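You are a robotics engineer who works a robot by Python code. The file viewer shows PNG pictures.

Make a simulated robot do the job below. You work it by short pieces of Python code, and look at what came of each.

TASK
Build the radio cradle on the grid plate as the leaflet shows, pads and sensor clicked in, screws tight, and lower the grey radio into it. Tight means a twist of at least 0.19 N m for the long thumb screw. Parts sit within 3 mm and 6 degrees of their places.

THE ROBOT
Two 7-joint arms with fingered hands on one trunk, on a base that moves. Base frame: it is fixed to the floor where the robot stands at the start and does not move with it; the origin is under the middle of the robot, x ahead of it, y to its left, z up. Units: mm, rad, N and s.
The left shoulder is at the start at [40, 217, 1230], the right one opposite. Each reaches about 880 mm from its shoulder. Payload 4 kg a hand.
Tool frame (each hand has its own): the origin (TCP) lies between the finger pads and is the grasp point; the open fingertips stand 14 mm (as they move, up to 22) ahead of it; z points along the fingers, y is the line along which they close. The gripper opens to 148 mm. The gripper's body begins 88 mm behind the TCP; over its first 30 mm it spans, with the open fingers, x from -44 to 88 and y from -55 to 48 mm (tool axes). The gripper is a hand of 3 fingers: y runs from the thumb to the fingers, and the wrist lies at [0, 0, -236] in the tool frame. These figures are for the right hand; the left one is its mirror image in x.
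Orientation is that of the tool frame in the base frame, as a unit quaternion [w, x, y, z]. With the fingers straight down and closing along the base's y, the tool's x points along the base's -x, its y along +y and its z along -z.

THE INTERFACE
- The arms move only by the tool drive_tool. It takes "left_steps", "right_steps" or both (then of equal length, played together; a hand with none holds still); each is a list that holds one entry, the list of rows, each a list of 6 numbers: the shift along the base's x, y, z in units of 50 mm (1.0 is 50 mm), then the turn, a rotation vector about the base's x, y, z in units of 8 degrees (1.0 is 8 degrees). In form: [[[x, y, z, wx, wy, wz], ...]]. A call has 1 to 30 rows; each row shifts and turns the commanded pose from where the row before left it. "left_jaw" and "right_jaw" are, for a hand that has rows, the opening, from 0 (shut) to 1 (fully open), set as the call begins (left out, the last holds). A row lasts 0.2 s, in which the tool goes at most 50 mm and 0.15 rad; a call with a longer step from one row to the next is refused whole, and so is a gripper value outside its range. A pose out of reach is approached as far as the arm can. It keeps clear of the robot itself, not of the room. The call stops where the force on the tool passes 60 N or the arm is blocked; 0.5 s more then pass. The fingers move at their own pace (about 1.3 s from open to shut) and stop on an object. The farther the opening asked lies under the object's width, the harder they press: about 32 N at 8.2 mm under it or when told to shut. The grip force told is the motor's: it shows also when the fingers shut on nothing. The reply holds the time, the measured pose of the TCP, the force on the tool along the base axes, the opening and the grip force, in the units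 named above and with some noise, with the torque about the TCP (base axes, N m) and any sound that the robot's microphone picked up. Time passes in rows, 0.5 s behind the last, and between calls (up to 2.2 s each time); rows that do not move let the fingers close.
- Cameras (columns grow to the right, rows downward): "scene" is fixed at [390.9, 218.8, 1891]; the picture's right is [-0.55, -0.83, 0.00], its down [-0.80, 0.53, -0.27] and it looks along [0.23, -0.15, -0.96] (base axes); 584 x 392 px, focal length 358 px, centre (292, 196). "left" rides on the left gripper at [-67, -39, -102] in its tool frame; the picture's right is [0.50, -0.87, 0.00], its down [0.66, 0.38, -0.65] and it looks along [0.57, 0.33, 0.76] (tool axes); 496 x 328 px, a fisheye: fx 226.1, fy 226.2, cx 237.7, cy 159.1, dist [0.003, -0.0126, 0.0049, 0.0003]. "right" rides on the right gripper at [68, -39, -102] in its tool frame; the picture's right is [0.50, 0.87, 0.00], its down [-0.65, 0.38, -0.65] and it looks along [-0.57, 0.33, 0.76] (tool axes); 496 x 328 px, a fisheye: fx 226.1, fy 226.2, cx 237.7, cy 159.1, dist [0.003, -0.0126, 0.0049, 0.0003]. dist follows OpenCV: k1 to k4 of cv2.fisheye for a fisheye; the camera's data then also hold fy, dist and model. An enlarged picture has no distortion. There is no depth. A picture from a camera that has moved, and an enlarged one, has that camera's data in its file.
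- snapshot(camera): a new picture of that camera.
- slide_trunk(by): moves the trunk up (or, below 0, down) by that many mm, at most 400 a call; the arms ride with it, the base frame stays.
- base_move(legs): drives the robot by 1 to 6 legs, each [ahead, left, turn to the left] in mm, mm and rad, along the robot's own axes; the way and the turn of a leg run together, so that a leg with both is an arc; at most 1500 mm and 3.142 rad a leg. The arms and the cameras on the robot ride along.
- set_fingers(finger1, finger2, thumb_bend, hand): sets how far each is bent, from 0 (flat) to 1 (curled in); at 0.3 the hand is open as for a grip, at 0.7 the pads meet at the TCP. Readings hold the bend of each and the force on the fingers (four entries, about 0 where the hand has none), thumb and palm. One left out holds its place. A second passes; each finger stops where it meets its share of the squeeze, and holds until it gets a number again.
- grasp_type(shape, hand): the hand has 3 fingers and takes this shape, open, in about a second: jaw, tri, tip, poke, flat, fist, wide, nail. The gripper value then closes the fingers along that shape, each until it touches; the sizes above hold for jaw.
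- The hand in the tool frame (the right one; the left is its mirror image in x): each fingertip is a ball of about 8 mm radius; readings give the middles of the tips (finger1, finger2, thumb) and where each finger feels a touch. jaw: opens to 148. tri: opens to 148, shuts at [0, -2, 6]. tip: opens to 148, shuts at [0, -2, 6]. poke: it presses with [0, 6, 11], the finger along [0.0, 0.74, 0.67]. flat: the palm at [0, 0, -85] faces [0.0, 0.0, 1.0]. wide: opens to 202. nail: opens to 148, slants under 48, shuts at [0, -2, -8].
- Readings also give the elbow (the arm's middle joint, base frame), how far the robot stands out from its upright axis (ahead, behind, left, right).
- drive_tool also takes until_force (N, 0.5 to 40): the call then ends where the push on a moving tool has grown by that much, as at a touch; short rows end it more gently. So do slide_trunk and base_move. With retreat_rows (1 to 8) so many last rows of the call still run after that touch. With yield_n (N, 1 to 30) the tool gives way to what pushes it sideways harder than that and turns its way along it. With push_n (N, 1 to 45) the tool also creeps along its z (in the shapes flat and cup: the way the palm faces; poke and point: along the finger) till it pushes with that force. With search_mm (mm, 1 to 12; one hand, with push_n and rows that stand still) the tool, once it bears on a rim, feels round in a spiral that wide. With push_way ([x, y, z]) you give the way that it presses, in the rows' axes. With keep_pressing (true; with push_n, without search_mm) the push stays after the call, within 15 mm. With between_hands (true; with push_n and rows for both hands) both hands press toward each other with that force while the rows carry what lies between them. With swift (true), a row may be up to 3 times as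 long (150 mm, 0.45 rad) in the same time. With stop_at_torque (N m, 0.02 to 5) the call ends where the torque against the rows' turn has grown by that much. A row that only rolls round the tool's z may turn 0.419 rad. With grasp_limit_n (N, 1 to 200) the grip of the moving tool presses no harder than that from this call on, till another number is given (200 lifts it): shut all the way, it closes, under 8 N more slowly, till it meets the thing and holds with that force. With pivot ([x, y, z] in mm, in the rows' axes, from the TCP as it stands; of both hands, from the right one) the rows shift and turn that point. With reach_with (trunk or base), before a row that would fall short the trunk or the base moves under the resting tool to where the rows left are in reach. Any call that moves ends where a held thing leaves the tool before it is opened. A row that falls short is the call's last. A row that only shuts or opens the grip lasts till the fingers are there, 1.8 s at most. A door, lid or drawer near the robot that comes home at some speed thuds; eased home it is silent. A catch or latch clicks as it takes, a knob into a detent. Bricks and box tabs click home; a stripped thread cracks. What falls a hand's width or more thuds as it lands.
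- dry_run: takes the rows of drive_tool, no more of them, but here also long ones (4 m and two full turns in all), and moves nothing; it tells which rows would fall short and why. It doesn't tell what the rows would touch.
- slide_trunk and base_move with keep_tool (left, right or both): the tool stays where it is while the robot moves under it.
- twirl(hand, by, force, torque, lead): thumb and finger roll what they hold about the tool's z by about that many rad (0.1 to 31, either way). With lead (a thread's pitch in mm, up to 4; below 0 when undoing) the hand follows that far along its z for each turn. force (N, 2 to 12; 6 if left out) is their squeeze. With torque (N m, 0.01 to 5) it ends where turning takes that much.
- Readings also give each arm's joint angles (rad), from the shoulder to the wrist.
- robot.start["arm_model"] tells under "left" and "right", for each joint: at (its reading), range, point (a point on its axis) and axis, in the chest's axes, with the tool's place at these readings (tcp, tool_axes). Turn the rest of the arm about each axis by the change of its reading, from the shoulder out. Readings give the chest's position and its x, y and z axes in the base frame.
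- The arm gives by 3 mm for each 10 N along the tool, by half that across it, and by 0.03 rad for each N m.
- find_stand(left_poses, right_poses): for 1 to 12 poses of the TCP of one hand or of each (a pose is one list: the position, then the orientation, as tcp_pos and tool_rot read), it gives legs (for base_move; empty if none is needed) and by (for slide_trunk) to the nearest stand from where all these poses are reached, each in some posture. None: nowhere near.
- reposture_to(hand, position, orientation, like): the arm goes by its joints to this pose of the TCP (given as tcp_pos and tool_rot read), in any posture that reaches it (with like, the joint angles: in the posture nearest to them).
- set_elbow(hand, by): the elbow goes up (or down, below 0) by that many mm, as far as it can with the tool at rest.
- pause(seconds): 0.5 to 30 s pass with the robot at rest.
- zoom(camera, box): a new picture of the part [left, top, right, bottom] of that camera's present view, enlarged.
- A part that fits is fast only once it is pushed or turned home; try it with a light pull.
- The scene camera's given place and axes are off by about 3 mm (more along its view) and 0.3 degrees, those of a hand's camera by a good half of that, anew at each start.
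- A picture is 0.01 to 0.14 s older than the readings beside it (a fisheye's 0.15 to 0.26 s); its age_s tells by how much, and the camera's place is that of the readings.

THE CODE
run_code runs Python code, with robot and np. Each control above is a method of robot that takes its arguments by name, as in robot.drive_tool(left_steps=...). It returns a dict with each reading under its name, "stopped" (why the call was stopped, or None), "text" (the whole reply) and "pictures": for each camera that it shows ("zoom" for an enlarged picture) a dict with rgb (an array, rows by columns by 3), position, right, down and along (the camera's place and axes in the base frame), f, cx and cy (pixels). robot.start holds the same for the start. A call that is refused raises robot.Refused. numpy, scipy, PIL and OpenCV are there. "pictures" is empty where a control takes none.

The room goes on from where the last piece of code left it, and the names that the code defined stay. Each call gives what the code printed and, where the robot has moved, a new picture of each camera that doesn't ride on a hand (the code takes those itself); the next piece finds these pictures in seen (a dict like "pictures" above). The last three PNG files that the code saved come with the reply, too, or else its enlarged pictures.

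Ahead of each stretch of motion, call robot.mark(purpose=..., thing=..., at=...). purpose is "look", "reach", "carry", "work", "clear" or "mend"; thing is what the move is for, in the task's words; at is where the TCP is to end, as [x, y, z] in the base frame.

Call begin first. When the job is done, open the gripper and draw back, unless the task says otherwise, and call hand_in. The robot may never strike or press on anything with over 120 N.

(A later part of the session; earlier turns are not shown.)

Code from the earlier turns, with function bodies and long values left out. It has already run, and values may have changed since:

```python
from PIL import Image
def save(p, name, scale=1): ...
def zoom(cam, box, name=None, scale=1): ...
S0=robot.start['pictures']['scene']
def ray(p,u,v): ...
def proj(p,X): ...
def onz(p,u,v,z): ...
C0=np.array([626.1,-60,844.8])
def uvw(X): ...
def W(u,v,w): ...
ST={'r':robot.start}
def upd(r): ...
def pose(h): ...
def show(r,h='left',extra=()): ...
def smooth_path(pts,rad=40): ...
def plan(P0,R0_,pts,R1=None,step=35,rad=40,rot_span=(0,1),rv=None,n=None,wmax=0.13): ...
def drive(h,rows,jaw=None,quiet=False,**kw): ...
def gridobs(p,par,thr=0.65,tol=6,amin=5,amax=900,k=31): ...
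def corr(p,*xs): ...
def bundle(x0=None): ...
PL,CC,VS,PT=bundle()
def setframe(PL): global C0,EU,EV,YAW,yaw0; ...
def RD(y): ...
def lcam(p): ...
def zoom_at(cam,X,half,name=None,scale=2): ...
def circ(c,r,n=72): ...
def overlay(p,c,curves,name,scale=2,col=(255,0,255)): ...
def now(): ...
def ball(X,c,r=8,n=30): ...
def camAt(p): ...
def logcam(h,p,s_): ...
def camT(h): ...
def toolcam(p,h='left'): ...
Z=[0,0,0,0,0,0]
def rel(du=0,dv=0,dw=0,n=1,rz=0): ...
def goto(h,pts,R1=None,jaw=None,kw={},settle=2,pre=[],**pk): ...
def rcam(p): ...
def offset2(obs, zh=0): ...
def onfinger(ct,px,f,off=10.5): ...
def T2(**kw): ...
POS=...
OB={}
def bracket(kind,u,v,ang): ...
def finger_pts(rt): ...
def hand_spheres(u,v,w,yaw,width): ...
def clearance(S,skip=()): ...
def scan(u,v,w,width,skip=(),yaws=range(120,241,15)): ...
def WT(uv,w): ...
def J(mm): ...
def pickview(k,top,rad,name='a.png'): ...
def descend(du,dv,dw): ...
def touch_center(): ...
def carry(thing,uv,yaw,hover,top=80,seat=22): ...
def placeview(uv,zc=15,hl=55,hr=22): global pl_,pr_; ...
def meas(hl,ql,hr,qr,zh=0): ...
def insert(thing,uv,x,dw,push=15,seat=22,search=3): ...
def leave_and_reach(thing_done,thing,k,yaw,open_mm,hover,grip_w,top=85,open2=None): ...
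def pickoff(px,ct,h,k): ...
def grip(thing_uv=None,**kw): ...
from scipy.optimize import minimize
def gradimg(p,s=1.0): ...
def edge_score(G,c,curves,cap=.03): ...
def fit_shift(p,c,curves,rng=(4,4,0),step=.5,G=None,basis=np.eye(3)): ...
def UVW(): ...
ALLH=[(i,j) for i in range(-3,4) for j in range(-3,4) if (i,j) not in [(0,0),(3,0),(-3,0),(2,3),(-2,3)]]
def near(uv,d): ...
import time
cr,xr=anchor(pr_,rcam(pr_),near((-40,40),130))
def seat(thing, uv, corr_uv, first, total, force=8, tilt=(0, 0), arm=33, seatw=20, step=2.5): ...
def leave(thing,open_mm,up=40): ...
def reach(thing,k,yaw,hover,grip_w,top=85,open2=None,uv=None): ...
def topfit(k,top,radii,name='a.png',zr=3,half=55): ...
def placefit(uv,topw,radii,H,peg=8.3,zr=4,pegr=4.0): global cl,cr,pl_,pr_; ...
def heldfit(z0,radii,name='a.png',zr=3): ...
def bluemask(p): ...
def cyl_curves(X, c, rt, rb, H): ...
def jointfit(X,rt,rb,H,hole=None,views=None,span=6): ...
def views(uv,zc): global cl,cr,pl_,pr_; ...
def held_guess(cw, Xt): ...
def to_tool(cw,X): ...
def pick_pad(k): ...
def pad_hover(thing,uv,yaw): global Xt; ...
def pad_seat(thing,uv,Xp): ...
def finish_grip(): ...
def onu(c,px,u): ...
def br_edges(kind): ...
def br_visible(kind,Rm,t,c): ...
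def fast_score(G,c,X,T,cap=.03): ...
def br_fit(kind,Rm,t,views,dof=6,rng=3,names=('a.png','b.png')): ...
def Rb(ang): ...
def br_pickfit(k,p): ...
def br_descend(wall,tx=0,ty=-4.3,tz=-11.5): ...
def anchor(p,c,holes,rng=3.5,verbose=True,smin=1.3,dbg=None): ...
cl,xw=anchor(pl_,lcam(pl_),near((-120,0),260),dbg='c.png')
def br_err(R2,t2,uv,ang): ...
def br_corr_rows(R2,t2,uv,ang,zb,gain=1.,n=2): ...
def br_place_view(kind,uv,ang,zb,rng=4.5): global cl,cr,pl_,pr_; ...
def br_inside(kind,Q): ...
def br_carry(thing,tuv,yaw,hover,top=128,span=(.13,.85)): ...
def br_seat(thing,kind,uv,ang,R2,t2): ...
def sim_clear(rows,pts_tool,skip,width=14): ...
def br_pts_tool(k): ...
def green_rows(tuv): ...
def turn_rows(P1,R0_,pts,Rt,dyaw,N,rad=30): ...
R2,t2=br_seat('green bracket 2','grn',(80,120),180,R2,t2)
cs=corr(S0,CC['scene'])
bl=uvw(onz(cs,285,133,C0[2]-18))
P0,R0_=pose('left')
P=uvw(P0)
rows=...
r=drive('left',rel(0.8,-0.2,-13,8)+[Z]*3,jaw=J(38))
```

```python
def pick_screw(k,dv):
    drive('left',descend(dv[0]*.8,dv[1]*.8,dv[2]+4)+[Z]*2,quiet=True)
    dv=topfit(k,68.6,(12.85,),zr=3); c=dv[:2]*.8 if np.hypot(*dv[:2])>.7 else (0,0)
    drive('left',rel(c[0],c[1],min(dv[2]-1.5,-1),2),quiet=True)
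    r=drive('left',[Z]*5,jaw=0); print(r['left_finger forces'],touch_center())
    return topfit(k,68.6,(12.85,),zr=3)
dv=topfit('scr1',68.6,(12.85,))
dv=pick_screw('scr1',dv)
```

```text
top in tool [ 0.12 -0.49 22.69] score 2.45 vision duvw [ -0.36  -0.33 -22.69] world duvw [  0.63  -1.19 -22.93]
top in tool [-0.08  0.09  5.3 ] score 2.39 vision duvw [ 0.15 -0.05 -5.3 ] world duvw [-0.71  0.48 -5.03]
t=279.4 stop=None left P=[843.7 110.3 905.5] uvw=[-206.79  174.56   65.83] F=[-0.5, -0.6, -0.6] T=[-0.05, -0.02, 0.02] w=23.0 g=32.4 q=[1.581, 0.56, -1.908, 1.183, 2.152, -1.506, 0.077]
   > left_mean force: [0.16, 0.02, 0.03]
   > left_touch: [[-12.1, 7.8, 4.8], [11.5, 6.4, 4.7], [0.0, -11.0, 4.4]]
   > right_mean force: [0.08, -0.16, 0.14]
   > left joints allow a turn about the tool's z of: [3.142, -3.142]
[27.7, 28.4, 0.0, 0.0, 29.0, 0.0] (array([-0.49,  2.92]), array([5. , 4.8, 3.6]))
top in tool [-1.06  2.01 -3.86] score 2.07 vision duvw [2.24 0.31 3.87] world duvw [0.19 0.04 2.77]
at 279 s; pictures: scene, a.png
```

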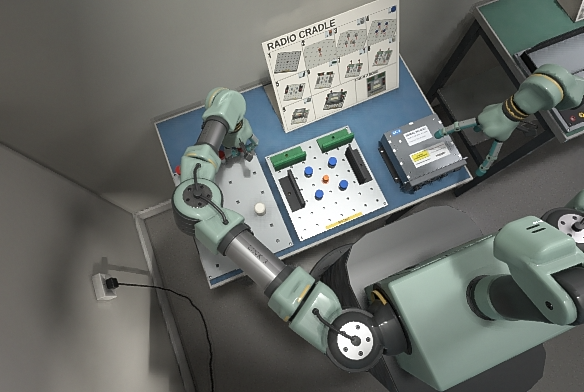

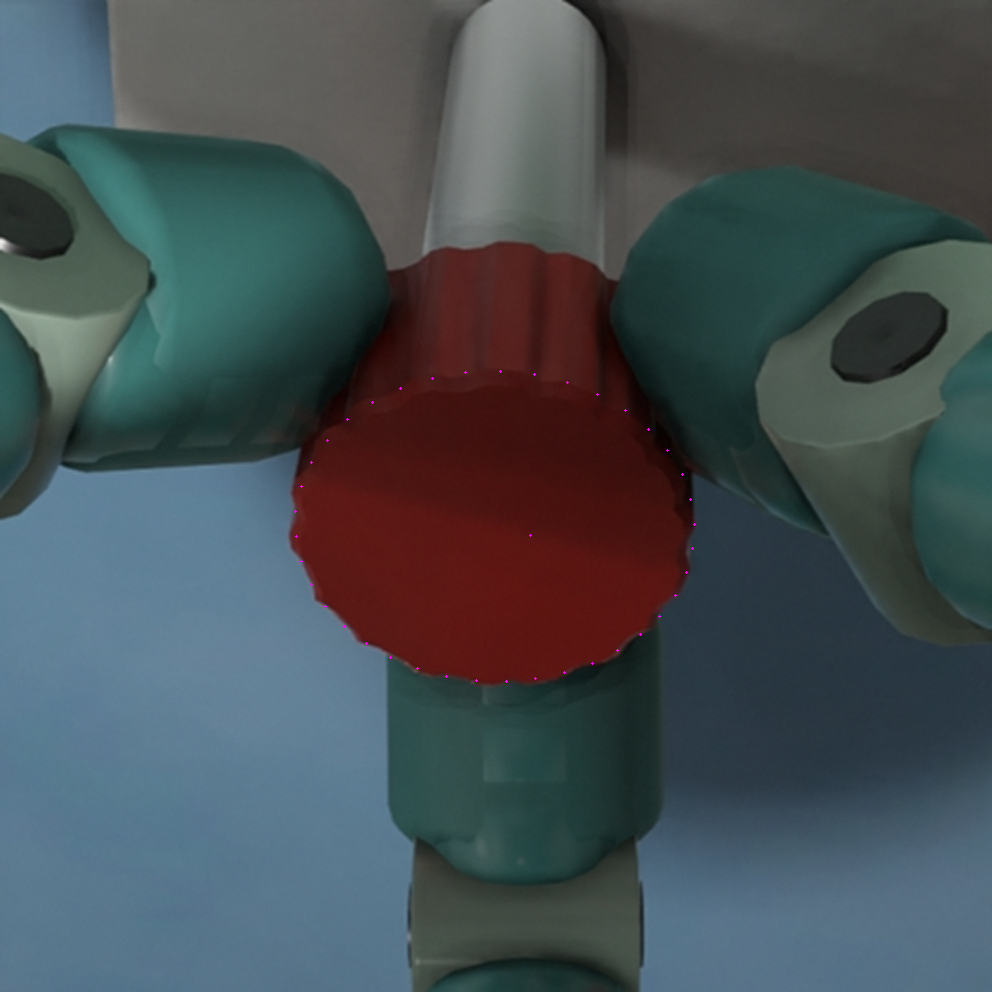

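```python
def screw_carry(thing,uv,yaw,hover=108,top=152):
    P=uvw(pose('left')[0]); robot.mark(purpose='carry',thing=thing,at=WT(uv,84).tolist())
    return goto('left',[W(P[0],P[1],top),WT(uv,top),WT(uv,hover)],RD(yaw),pre=rel(0,0,6)+rel(0,0,14),rot_span=(.1,.85),rad=30,settle=3)
def screw_views(uv,zc):
    global pl_,pr_,cl,cr
    pw=zoom_at('left',W(*uv,10),140); cw,xw=anchor(pw,lcam(pw),near(uv,300))
    pl_=zoom_at('left',W(*uv,zc),62); logcam('left',pl_,ST['r']); cl=corr(lcam(pl_),xw)
    pw=zoom_at('right',W(0,0,0),75); cw,xr=anchor(pw,rcam(pw),ALLH)
    pr_=zoom_at('right',W(*uv,zc),32); cr=corr(rcam(pr_),xr)
r=screw_carry('thumb screw 1',(80,120),215)
screw_views((80,120),58); save(pl_,'a.png',2); save(pr_,'b.png',2)
```

```text
t=283.5 stop=None left P=[ 735.5 -160.   948.4] uvw=[ 79.11 119.46 108.73] F=[-0.5, 0.0, 0.1] T=[0.01, 0.01, 0.03] w=23.2 g=31.2 q=[1.709, 0.045, -1.962, 1.248, 2.262, -1.484, 0.604]
   > left_mean force: [0.33, 0.0, -0.48]
   > left_touch: [[-12.4, 8.8, 5.2], [10.5, 7.0, 5.2], [0.4, -11.0, 3.6]]
   > right_mean force: [0.28, 0.23, 0.16]
   > left joints allow a turn about the tool's z of: [4.014, -2.793]
 anchor 9 / 15 cam shift uvw [1.04 0.11 0.72] rot [ 0.02 -0.01 -0.02] med px 0.2074368389776282
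 anchor 19 / 44 cam shift uvw [ 0.42  0.82 -0.62] rot [0.02 0.07 0.05] med px 0.06528390211107649
at 283 s; pictures: scene, a.png, b.png
```

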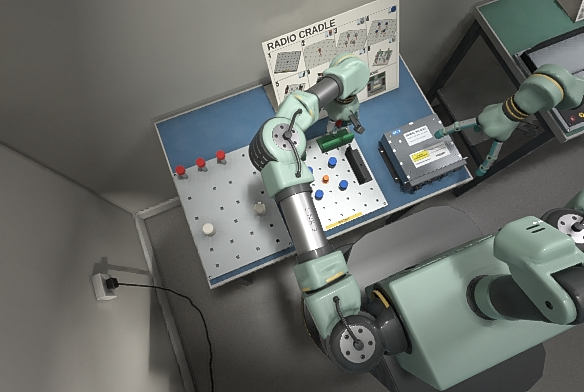

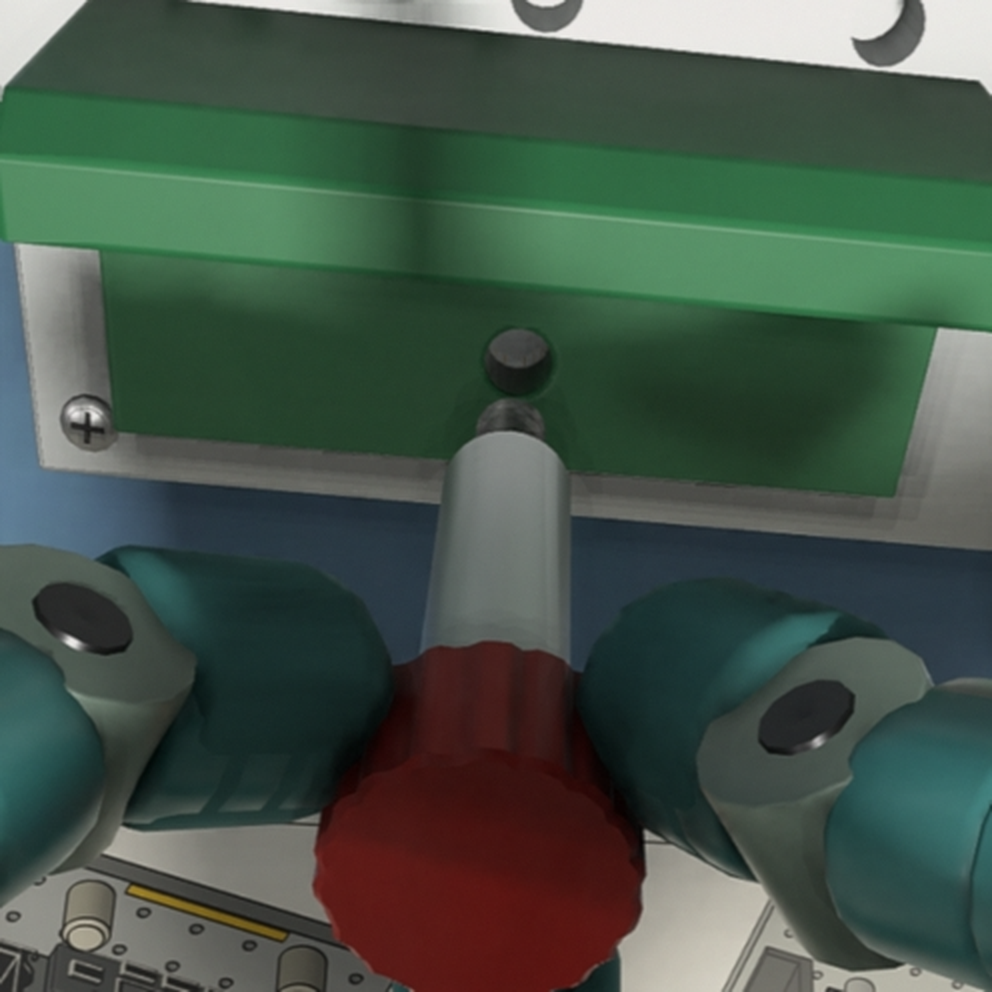

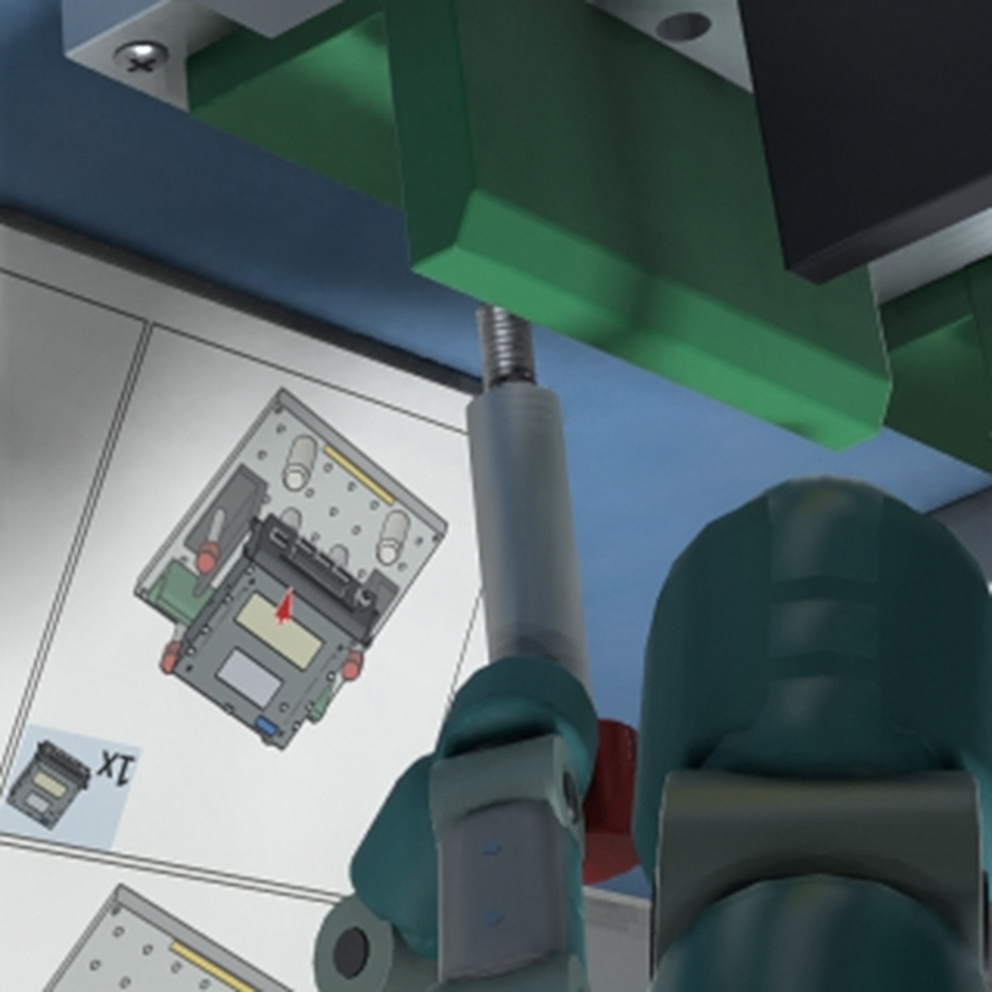

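```python
SH=66.5; TL=16.
def screw_curves(S,ax,c):
    d=c['position']-S; n=np.cross(ax,d); n/=np.linalg.norm(n); f=np.cross(n,ax); out=[]
    for sg in(-1,1):
        out.append(np.linspace(S+sg*7*n+ax*1,S+sg*7*n+ax*44,40)); out.append(np.linspace(S+sg*3.9*n-ax*12,S+sg*3.9*n-ax*2,8))
    a=np.linspace(-1.4,1.4,24)[:,None]; arc=np.cos(a)*f+np.sin(a)*n
    out.append(S+7*arc); out.append(S+ax*(SH-16)+12.85*arc[6:-6])
    a=np.linspace(0,2*np.pi,50)[:,None]; out.append(S+ax*SH+12.85*(np.cos(a)*f+np.sin(a)*n)); return out
def screw_fit(S0_,views=None,rng=4,names=('a.png','b.png')):
    views=views or [(pl_,cl),(pr_,cr)]; Gs=[[gradimg(p,s) for p,c in views] for s in(2.5,1.)]
    def geo(x):
        ax=np.array([np.radians(x[3]),np.radians(x[4]),1.])@UVW(); return S0_+x[:3]@UVW(),ax/np.linalg.norm(ax)
    def sc(x,lv):
        S,ax=geo(x); t=0
        for G,(p,c) in zip(Gs[lv],views):
            E=screw_curves(S,ax,c); t+=fast_score(G,c,np.vstack(E),np.vstack([np.gradient(e,axis=0) for e in E])*.1)
        return t
    g=np.arange(-rng,rng+.1,2.)
    cands=sorted((-sc(np.array([a,b,z,tu,tv]),0),(a,b,z,tu,tv)) for a in g for b in g for z in(-2,0,2.) for tu in(-2,0,2.) for tv in(-2,0,2.))[:5]
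    res=[]
    for _,x in cands:
        x=np.array(x)
        for lv,st_ in((0,1.),(1,.4)):
            s=minimize(lambda y:-sc(y,lv),x,method='Nelder-Mead',options=dict(xatol=.03,fatol=1e-4,maxfev=400,initial_simplex=np.vstack([x,x+st_*np.eye(5)]))); x=s.x
        res.append((s.fun,tuple(x)))
    fun,x=min(res); x=np.array(x); S,ax=geo(x)
    for (p,c),nm in zip(views,names): overlay(p,c,[e[::2] for e in screw_curves(S,ax,c)]+[circ(S-ax*TL,3.5,12)],nm)
    print('shoulder',uvw(S),'lean deg',x[3:],'tip',uvw(S-ax*TL),'score',round(-fun,2)); return S,ax
t=time.time(); S,ax=screw_fit(held_guess(cl,[0,0,63.])); print(time.time()-t)
d,s=fit_shift(pl_,cl,[circ(W(80,120,10),4.4,40)],(2,2,0),.5,None,UVW()); print('bracket hole',d,s)
o,d=ray(cl,510/2,400/2); 
for L in (14,16,18,20): print(L,proj(cl,circ(S-ax*L,3.6,60))[:,1].min()*2)
```

```text
shoulder [ 81.04 119.1   48.08] lean deg [0.99 0.72] tip [ 80.76 118.9   32.08] score 3.41
4.102147340774536
bracket hole [0.03 0.09 0.  ] 2.4855419047571674
14 404.7229464493955
16 397.43912586890406
18 390.2731096973414
20 383.222062907599
at 283 s; pictures: a.png, b.png
```

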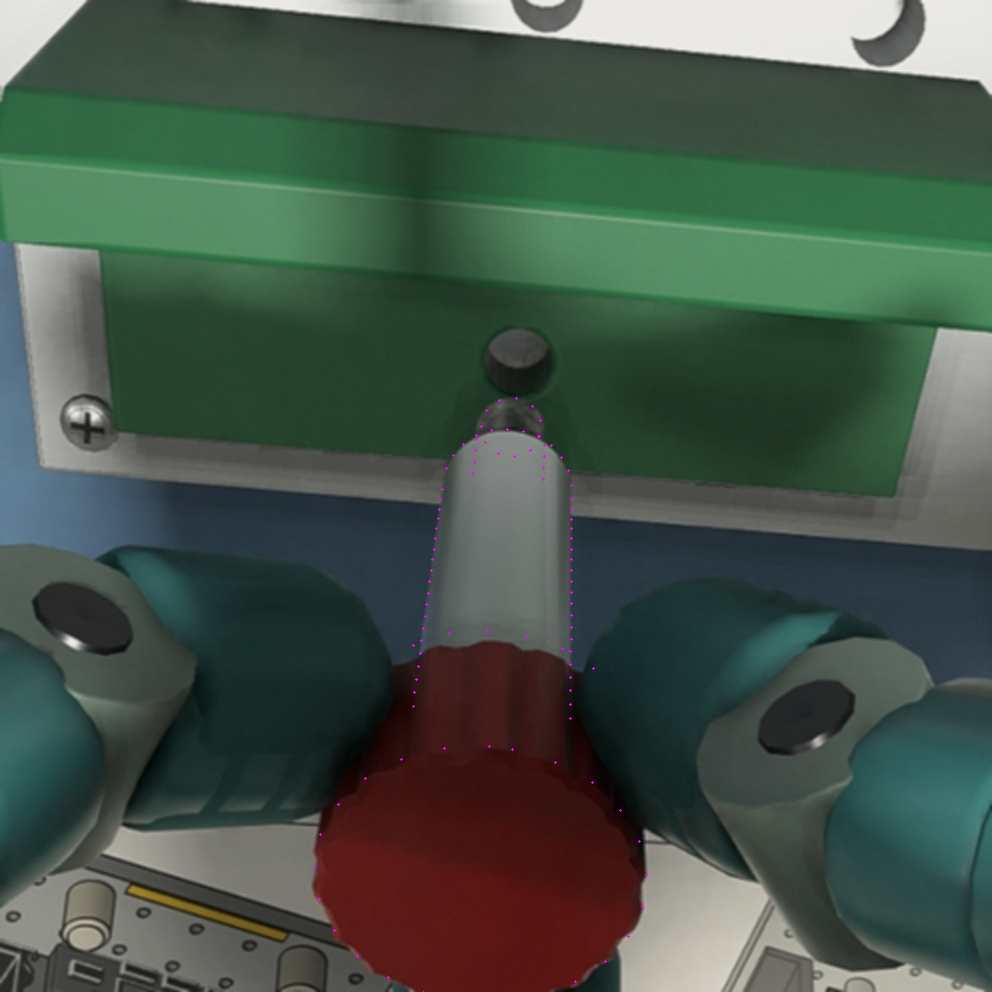

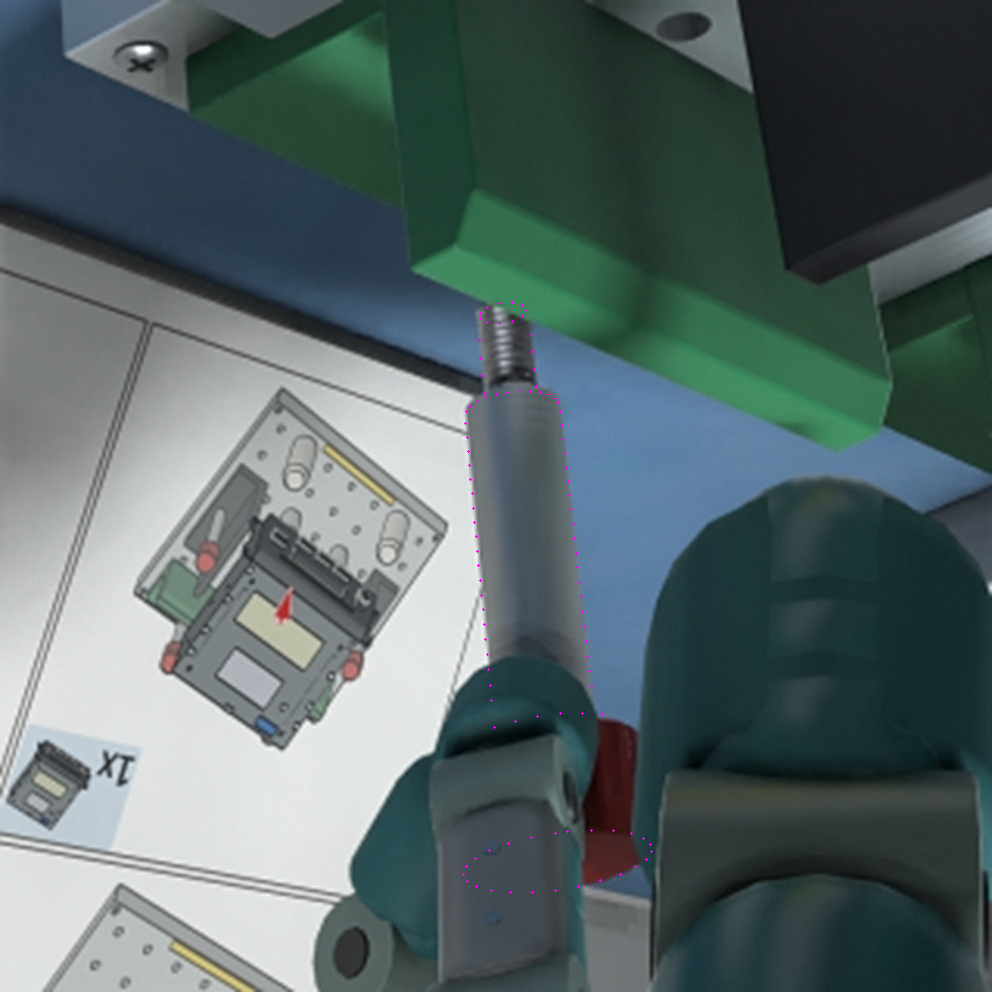

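```python
def screw_insert(thing,uv,S,ax):
    tip=S-ax*TL; Tt=to_tool(cl,tip); St=to_tool(cl,S); e=np.array(uv)-uvw(tip)[:2]; dz=13-uvw(tip)[2]
    drive('left',descend(e[0],e[1],dz)+[Z]*2,quiet=True)
    screw_views(uv,45); q=uvw(held_guess(cl,Tt)); print('tip now',q,'tool axis',uvw(held_guess(cl,[0,0,0.])))
    e=np.array(uv)-q[:2]; assert np.hypot(*e)<3.5; e=e*.85 if np.hypot(*e)>.6 else e*0
    robot.mark(purpose='work',thing=thing,at=WT(uv,72).tolist())
    r=drive('left',rel(e[0],e[1],-.5)+rel(0,0,-22,11),until_force=4)
    screw_views(uv,40); print('tip now',uvw(held_guess(cl,Tt)),'tool axis',uvw(held_guess(cl,[0,0,0.])))
    return screw_fit(held_guess(cl,St),rng=2)
S,ax=screw_insert('thumb screw 1',(80,120),S,ax)
```

```text
anchor 8 / 14 cam shift uvw [0.85 0.41 0.18] rot [ 0.02  0.01 -0.12] med px 0.2381367518555635
 anchor 19 / 44 cam shift uvw [ 0.34  0.74 -0.61] rot [0.03 0.05 0.01] med px 0.07363381261385626
tip now [ 79.78 120.4   11.62] tool axis [ 79.54 121.47  89.37]
t=287.0 stop=stopped in row 8 (left hand): the force on the tool changed by as much as was asked; the commanded pose now lies on the row's line, as far along as the tool got left P=[ 736.6 -158.6  918.5] uvw=[ 77.52 120.28  78.83] F=[-1.5, 2.7, -0.6] T=[-0.03, 0.02, 0.0] w=22.8 g=32.5 q=[1.649, 0.033, -1.974, 1.222, 2.204, -1.452, 0.593]
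   > left_touch: [[-12.1, 8.0, 5.2], [11.3, 7.5, 4.9], [0.2, -11.3, 4.5]]
   > left joints allow a turn about the tool's z of: [3.84, -2.793]
   > stopped in row 8 (left hand): the force on the tool changed by as much as was asked; the commanded pose now lies on the row's line, as far along as the tool got
 anchor 8 / 13 cam shift uvw [ 0.08  0.45 -0.38] rot [ 0.02  0.02 -0.04] med px 0.16057170930977804
 anchor 20 / 44 cam shift uvw [1.5  0.61 0.62] rot [ 0.08 -0.03  0.01] med px 0.06012688315225034
tip now [ 78.53 119.48  -0.31] tool axis [ 78.39 120.63  77.44]
shoulder [ 80.12 119.84  15.13] lean deg [0.21 1.2 ] tip [ 80.07 119.51  -0.87] score 2.87
at 287 s; pictures: scene, a.png, b.png
```

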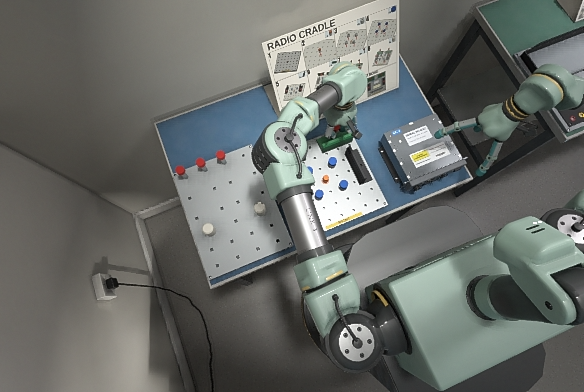

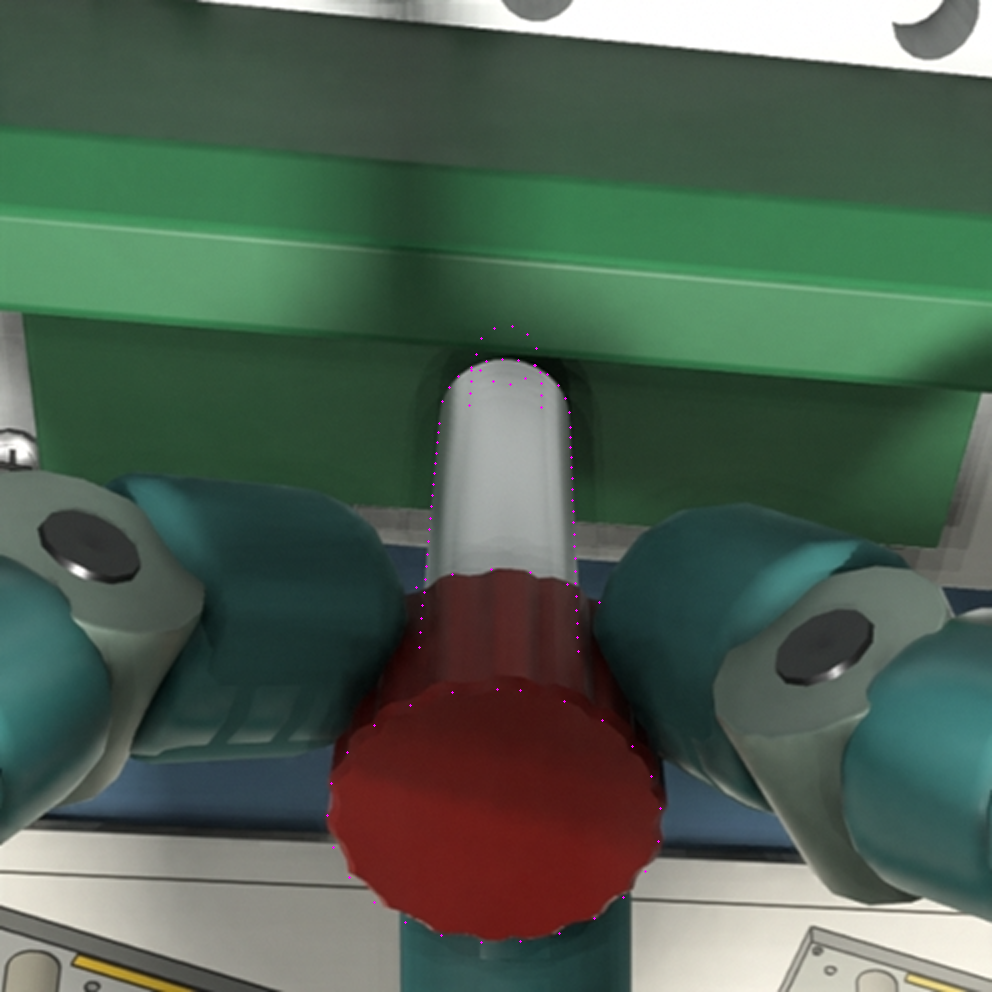

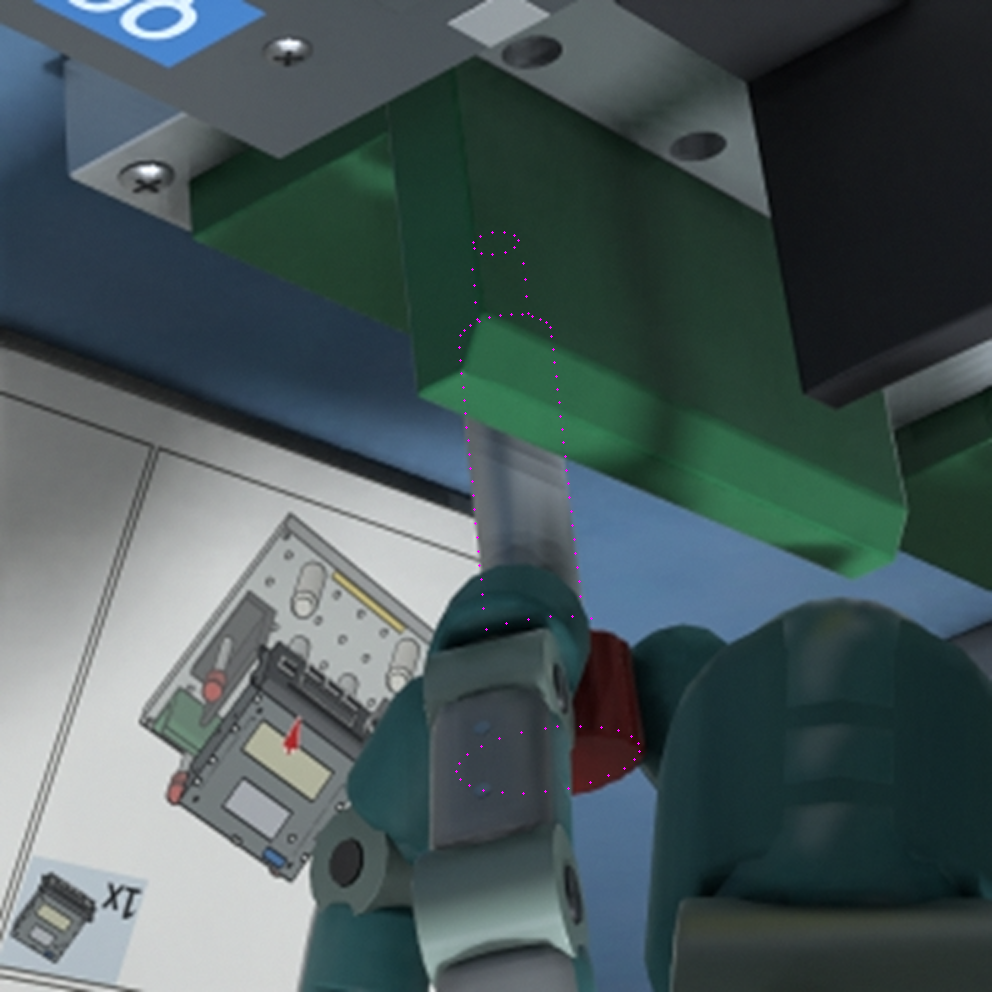

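```python
r=upd(robot.twirl(hand='left',by=6.3,force=8,torque=0.26,lead=1.25)); show(r); print(r['left_fingertips'],r['left_finger forces'],r['left_tool_rot'])
screw_views((80,120),40); print('tool axis',uvw(held_guess(cl,[0,0,0.]))); S,ax=screw_fit(W(80,120,14),rng=2)
```

```text
t=306.4 stop=None left P=[ 737.1 -161.1  916.1] uvw=[ 79.88 121.24  76.43] F=[0.7, 0.5, 0.6] T=[0.0, 0.01, -0.02] w=33.4 g=0.1 q=[1.307, 0.068, -1.351, 1.225, 1.929, -2.032, -2.327]
   > left_mean force: [-0.86, 0.08, 0.2]
   > right_mean force: [0.11, 0.04, -0.26]
   > fingers rolled: 6.301
   > strokes: 3
[[-20.5, 12.3, 6.5], [20.8, 12.3, 5.8], [-0.3, -23.6, 5.2]] [0.0, 0.0, 0.1, 0.0, 0.1, 0.0] [0.001, -0.201, 0.98, -0.003]
 anchor 11 / 40 cam shift uvw [ 1.06 -1.01 -0.71] rot [ 0.05  0.1  -0.11] med px 0.08195983360913317
 anchor 19 / 44 cam shift uvw [0.61 0.43 0.03] rot [0.06 0.01 0.  ] med px 0.0601992485636913
tool axis [ 80.23 119.42  76.65]
shoulder [ 79.64 120.4   14.55] lean deg [0.2 0.1] tip [ 79.58 120.37  -1.45] score 3.12
at 306 s; pictures: scene, a.png, b.png
```

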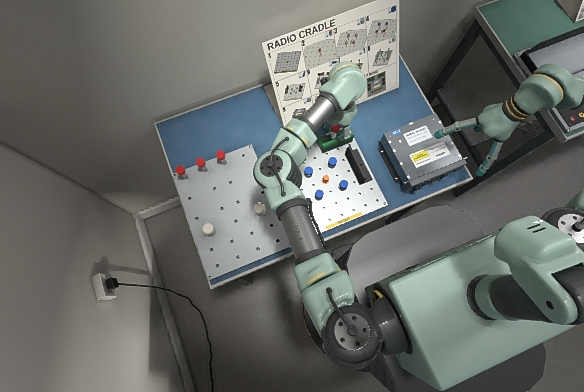

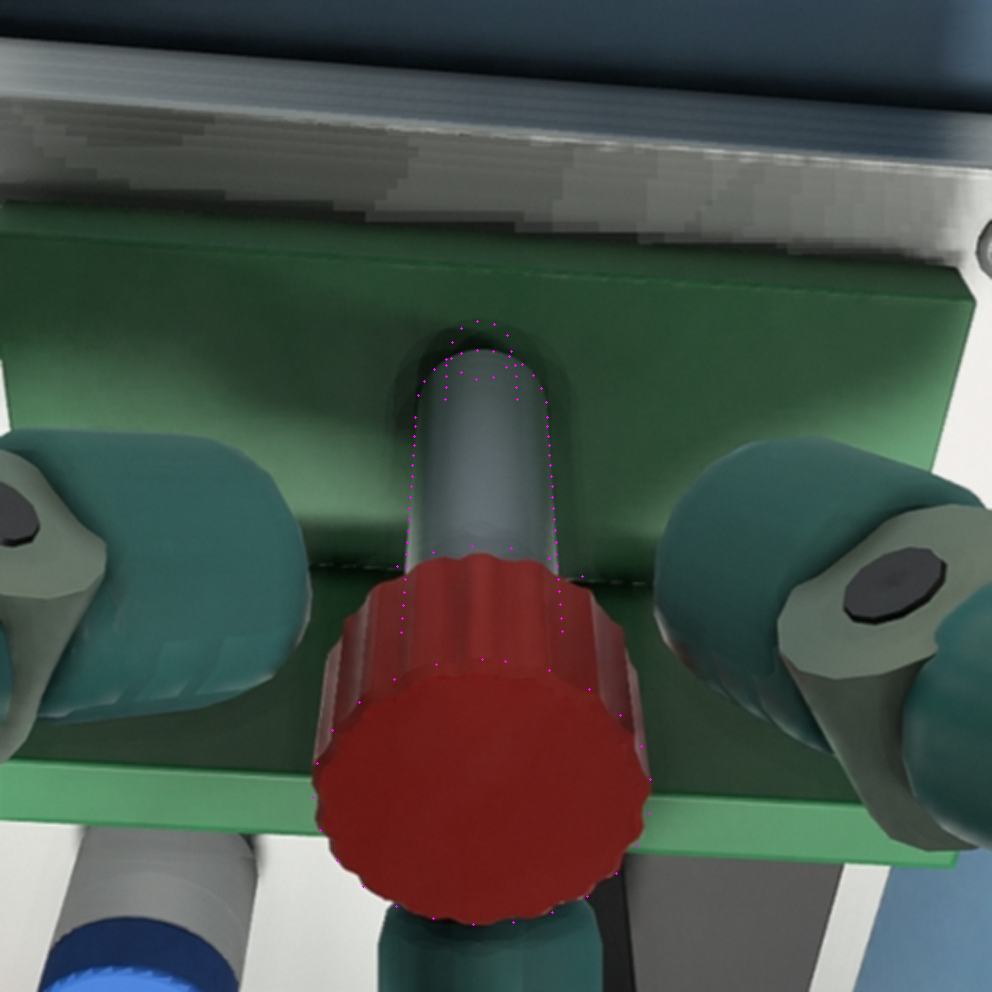

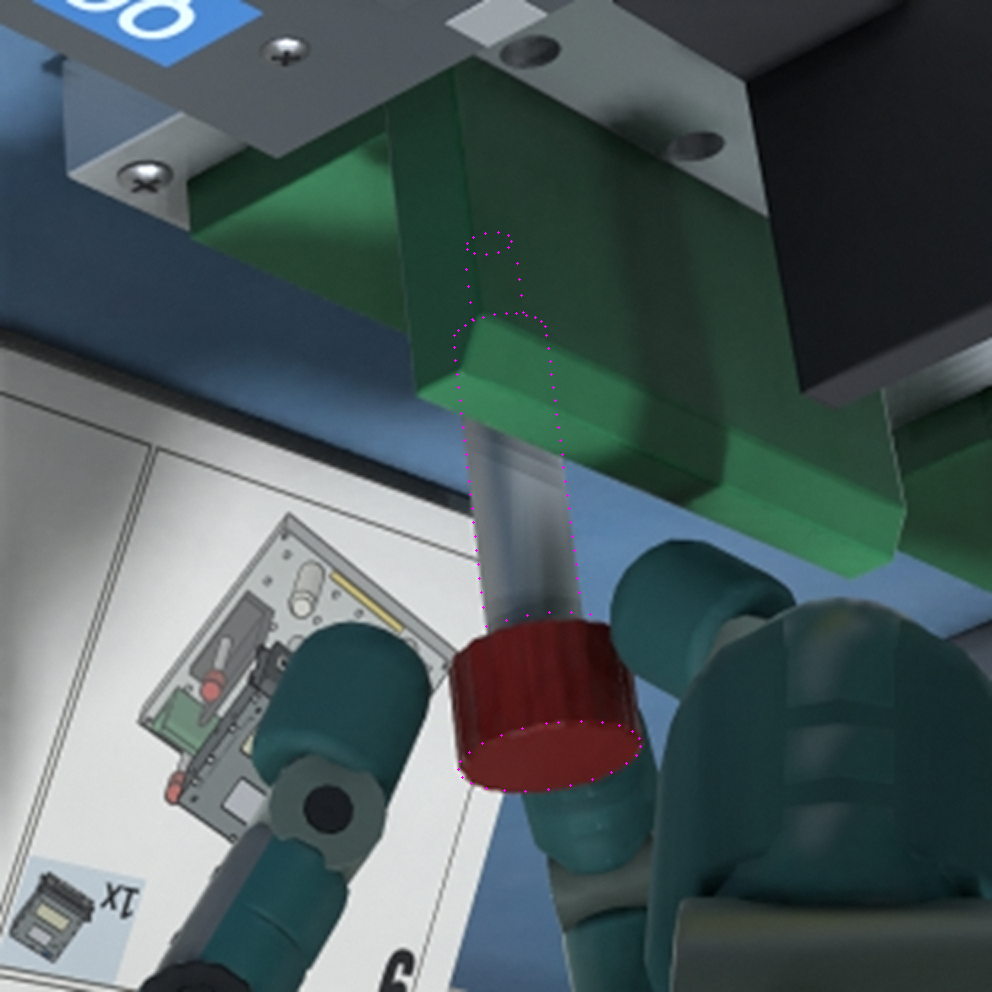

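```python
def head_w(uv,w0):
    pw=zoom_at('right',W(0,0,0),75); cw,xr=anchor(pw,rcam(pw),ALLH,verbose=False)
    p=zoom_at('right',W(*uv,w0-10),18); c=corr(rcam(p),xr)
    d,s=fit_shift(p,c,cyl_curves(W(*uv,w0),c,12.85,12.85,16),(0,1.5,4),.5,None,UVW()); X=W(*uv,w0)+d@UVW()
    overlay(p,c,[x[::2] for x in cyl_curves(X,c,12.85,12.85,16)],'b.png'); print('head top w',round(w0+d[2],2),'dv',round(d[1],2),'score',round(s,2)); return w0+d[2]
head_w((80,120),80)
r=upd(robot.twirl(hand='left',by=31,force=8,torque=0.26,lead=1.25)); show(r)
head_w((80,120),77)
p=zoom_at('left',W(80,120,40),62,'a.png')
```

```text
head top w 81.33 dv -0.1 score 1.91
t=376.1 stop=None left P=[ 736.3 -160.5  912.2] uvw=[ 79.45 120.34  72.53] F=[0.6, 0.4, 0.6] T=[0.01, 0.03, 0.0] w=30.8 g=0.1 q=[1.248, 0.044, -1.251, 1.196, 1.899, -2.129, -2.677]
   > left_mean force: [0.12, -0.4, 0.03]
   > right_mean force: [-0.12, 0.11, 0.1]
   > fingers rolled: 19.199
   > strokes: 7
head top w 78.1 dv 0.49 score 1.99
at 376 s; pictures: scene, b.png, a.png
```

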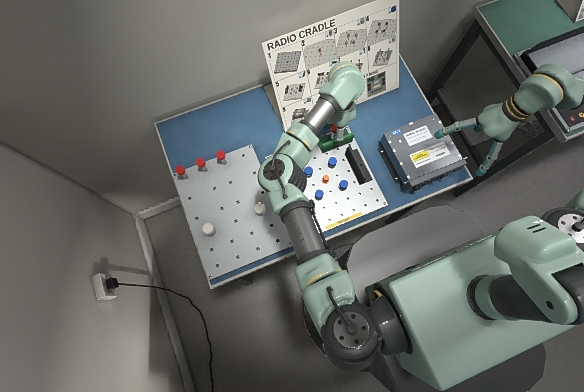

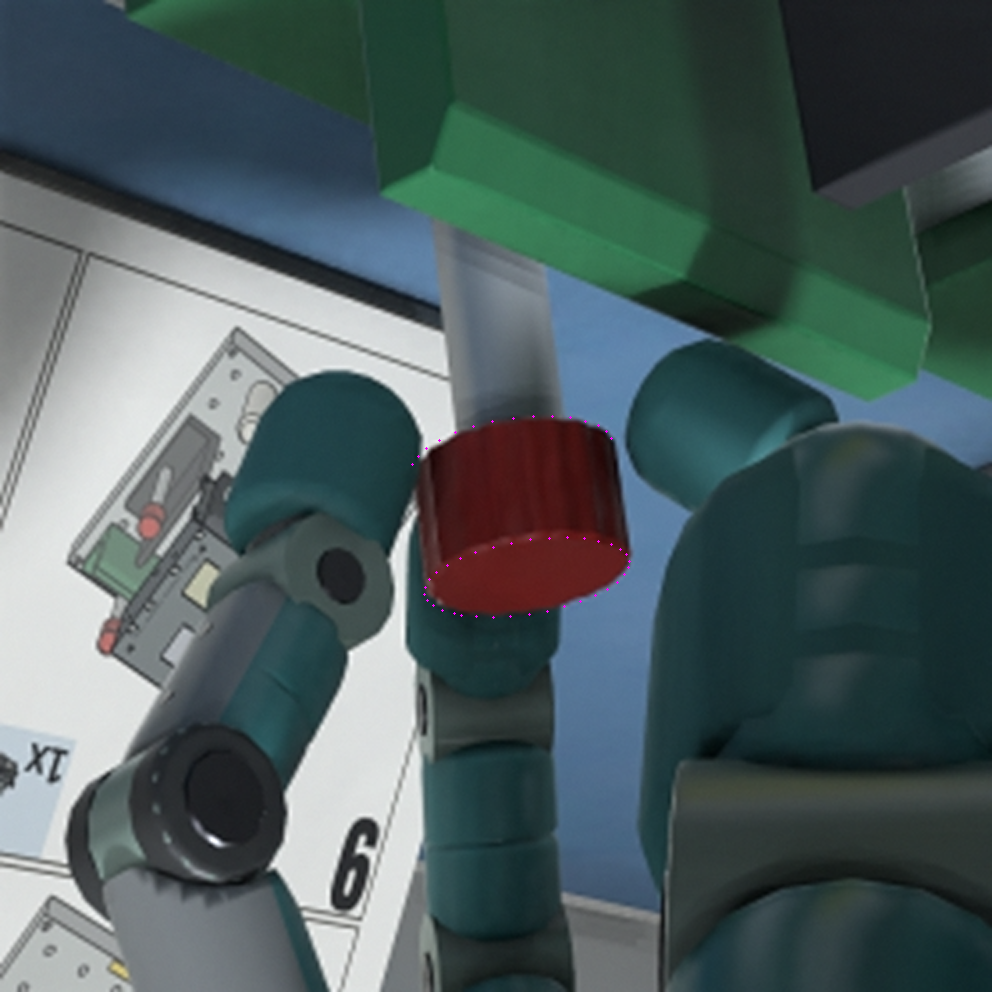

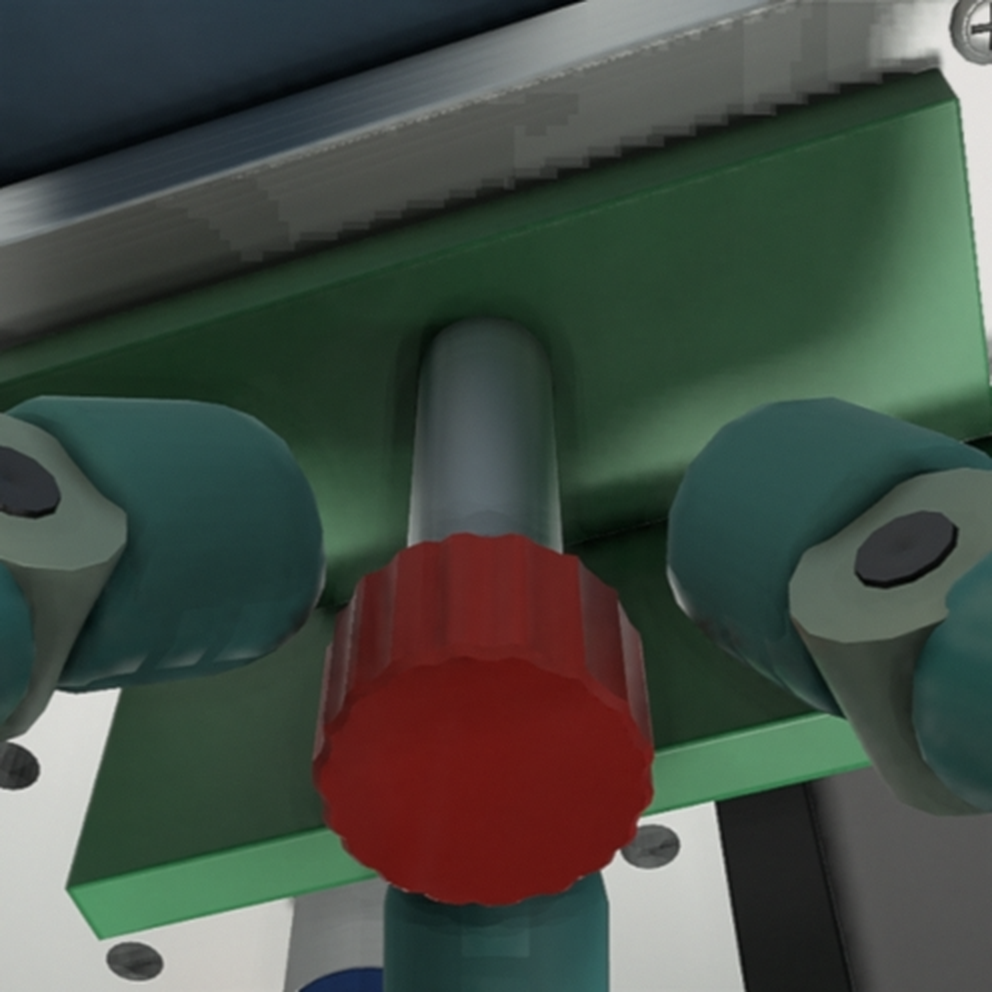

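```python
r=upd(robot.twirl(hand='left',by=12,force=8,torque=0.26,lead=1.25)); show(r); print(r['stopped'])
head_w((80,120),77)
```

```text
t=418.9 stop=the twist at the wrist rose to the torque asked for left P=[ 736.6 -160.6  909.3] uvw=[ 79.49 120.66  69.63] F=[-0.2, 0.1, -0.6] T=[-0.02, 0.03, -0.02] w=29.8 g=0.0 q=[1.386, 0.079, -1.517, 1.201, 1.99, -1.855, -0.433]
   > left_mean force: [-0.5, 0.59, 0.5]
   > right_mean force: [-0.11, -0.1, 0.01]
   > fingers rolled: 4.259
   > strokes: 5
the twist at the wrist rose to the torque asked for
head top w 77.51 dv -0.37 score 1.92
at 419 s; pictures: scene, b.png
```

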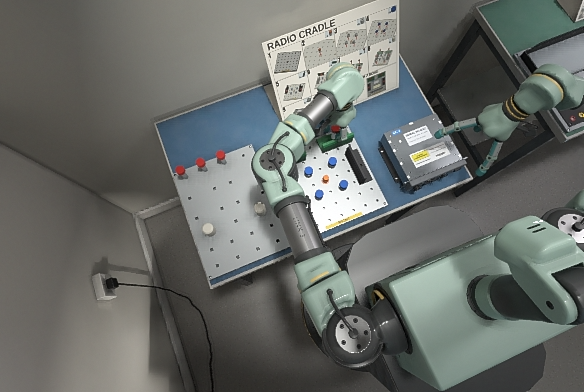

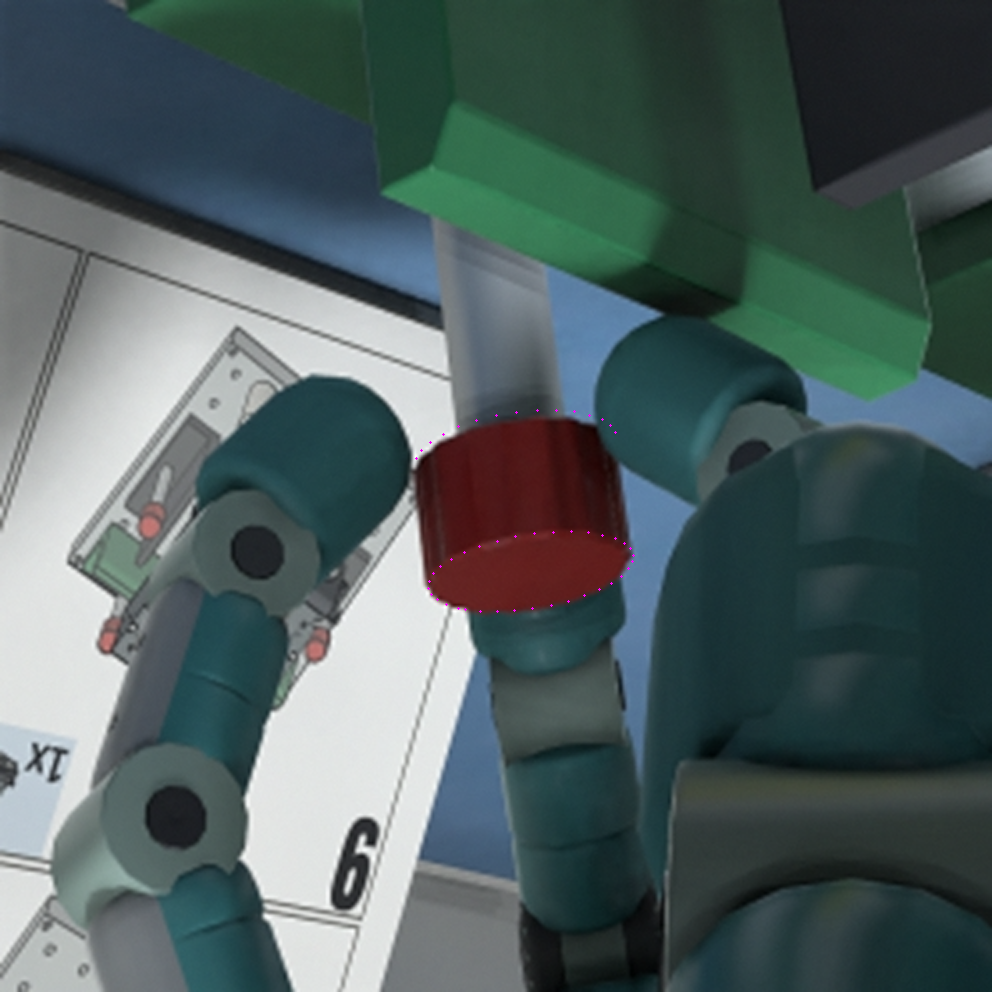

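```python
screw_views((80,120),40); q=uvw(held_guess(cl,[0,0,0.])); print('tool axis',q)
r=drive('left',rel(80-q[0],120-q[1],76-q[2],2),quiet=True)
r=drive('left',[Z]*3,jaw=0,grasp_limit_n=200); print(r['left_finger forces'])
def yaw_now():
    R=pose('left')[1]; return (np.degrees(np.arctan2(-R[1,0],-R[0,0]))-YAW)%360
y0=yaw_now(); A=zoom_at('right',W(80,120,68),14)
def roll(rad,n): return [[0,0,0,0,0,float(-rad/n/np.radians(8))]]*n
r=drive('left',roll(0.3,20),stop_at_torque=0.25); print('turned',y0-yaw_now())
B=zoom_at('right',W(80,120,68),14); Image.fromarray(np.hstack([A['rgb'],B['rgb']])).save('a.png')
```

```text
anchor 7 / 12 cam shift uvw [ 1.51 -0.83  0.25] rot [-0.    0.05 -0.04] med px 0.07685923872227818
 anchor 19 / 44 cam shift uvw [ 0.45  0.74 -0.29] rot [0.06 0.04 0.02] med px 0.06173938284420899
tool axis [ 80.57 120.63  69.93]
t=420.9 stop=None left P=[ 737.  -160.2  913.8] uvw=[ 79.02 120.97  74.13] F=[1.5, 1.1, -1.0] T=[0.01, -0.01, 0.0] w=22.7 g=31.9 q=[1.395, 0.08, -1.517, 1.21, 2.0, -1.862, -0.422]
   > left_mean force: [0.12, 0.42, 0.27]
   > left_touch: [[-11.1, 6.8, 5.0], [12.1, 6.7, 4.8], [-0.3, -11.6, 5.0]]
   > right_mean force: [-0.18, -0.1, -0.05]
   > left joints allow a turn about the tool's z of: [2.793, -4.014]
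[26.9, 28.0, 0.0, 0.1, 29.4, 0.0]
t=425.4 stop=stopped in row 12 (left hand): the torque grew by the amount asked; the commanded pose is now the measured one left P=[ 736.6 -159.3  914.6] uvw=[ 78.21 120.41  74.93] F=[0.7, 1.0, 0.4] T=[0.01, -0.02, 0.28] w=22.6 g=32.1 q=[1.386, 0.077, -1.501, 1.208, 1.995, -1.89, -0.564]
   > left_touch: [[-10.6, 7.1, 5.5], [13.4, 5.1, 4.4], [0.5, -12.7, 5.6]]
   > left joints allow a turn about the tool's z of: [2.618, -4.189]
   > stopped in row 12 (left hand): the torque grew by the amount asked; the commanded pose is now the measured one
turned 8.773000191621463
at 425 s; pictures: scene, a.png
```

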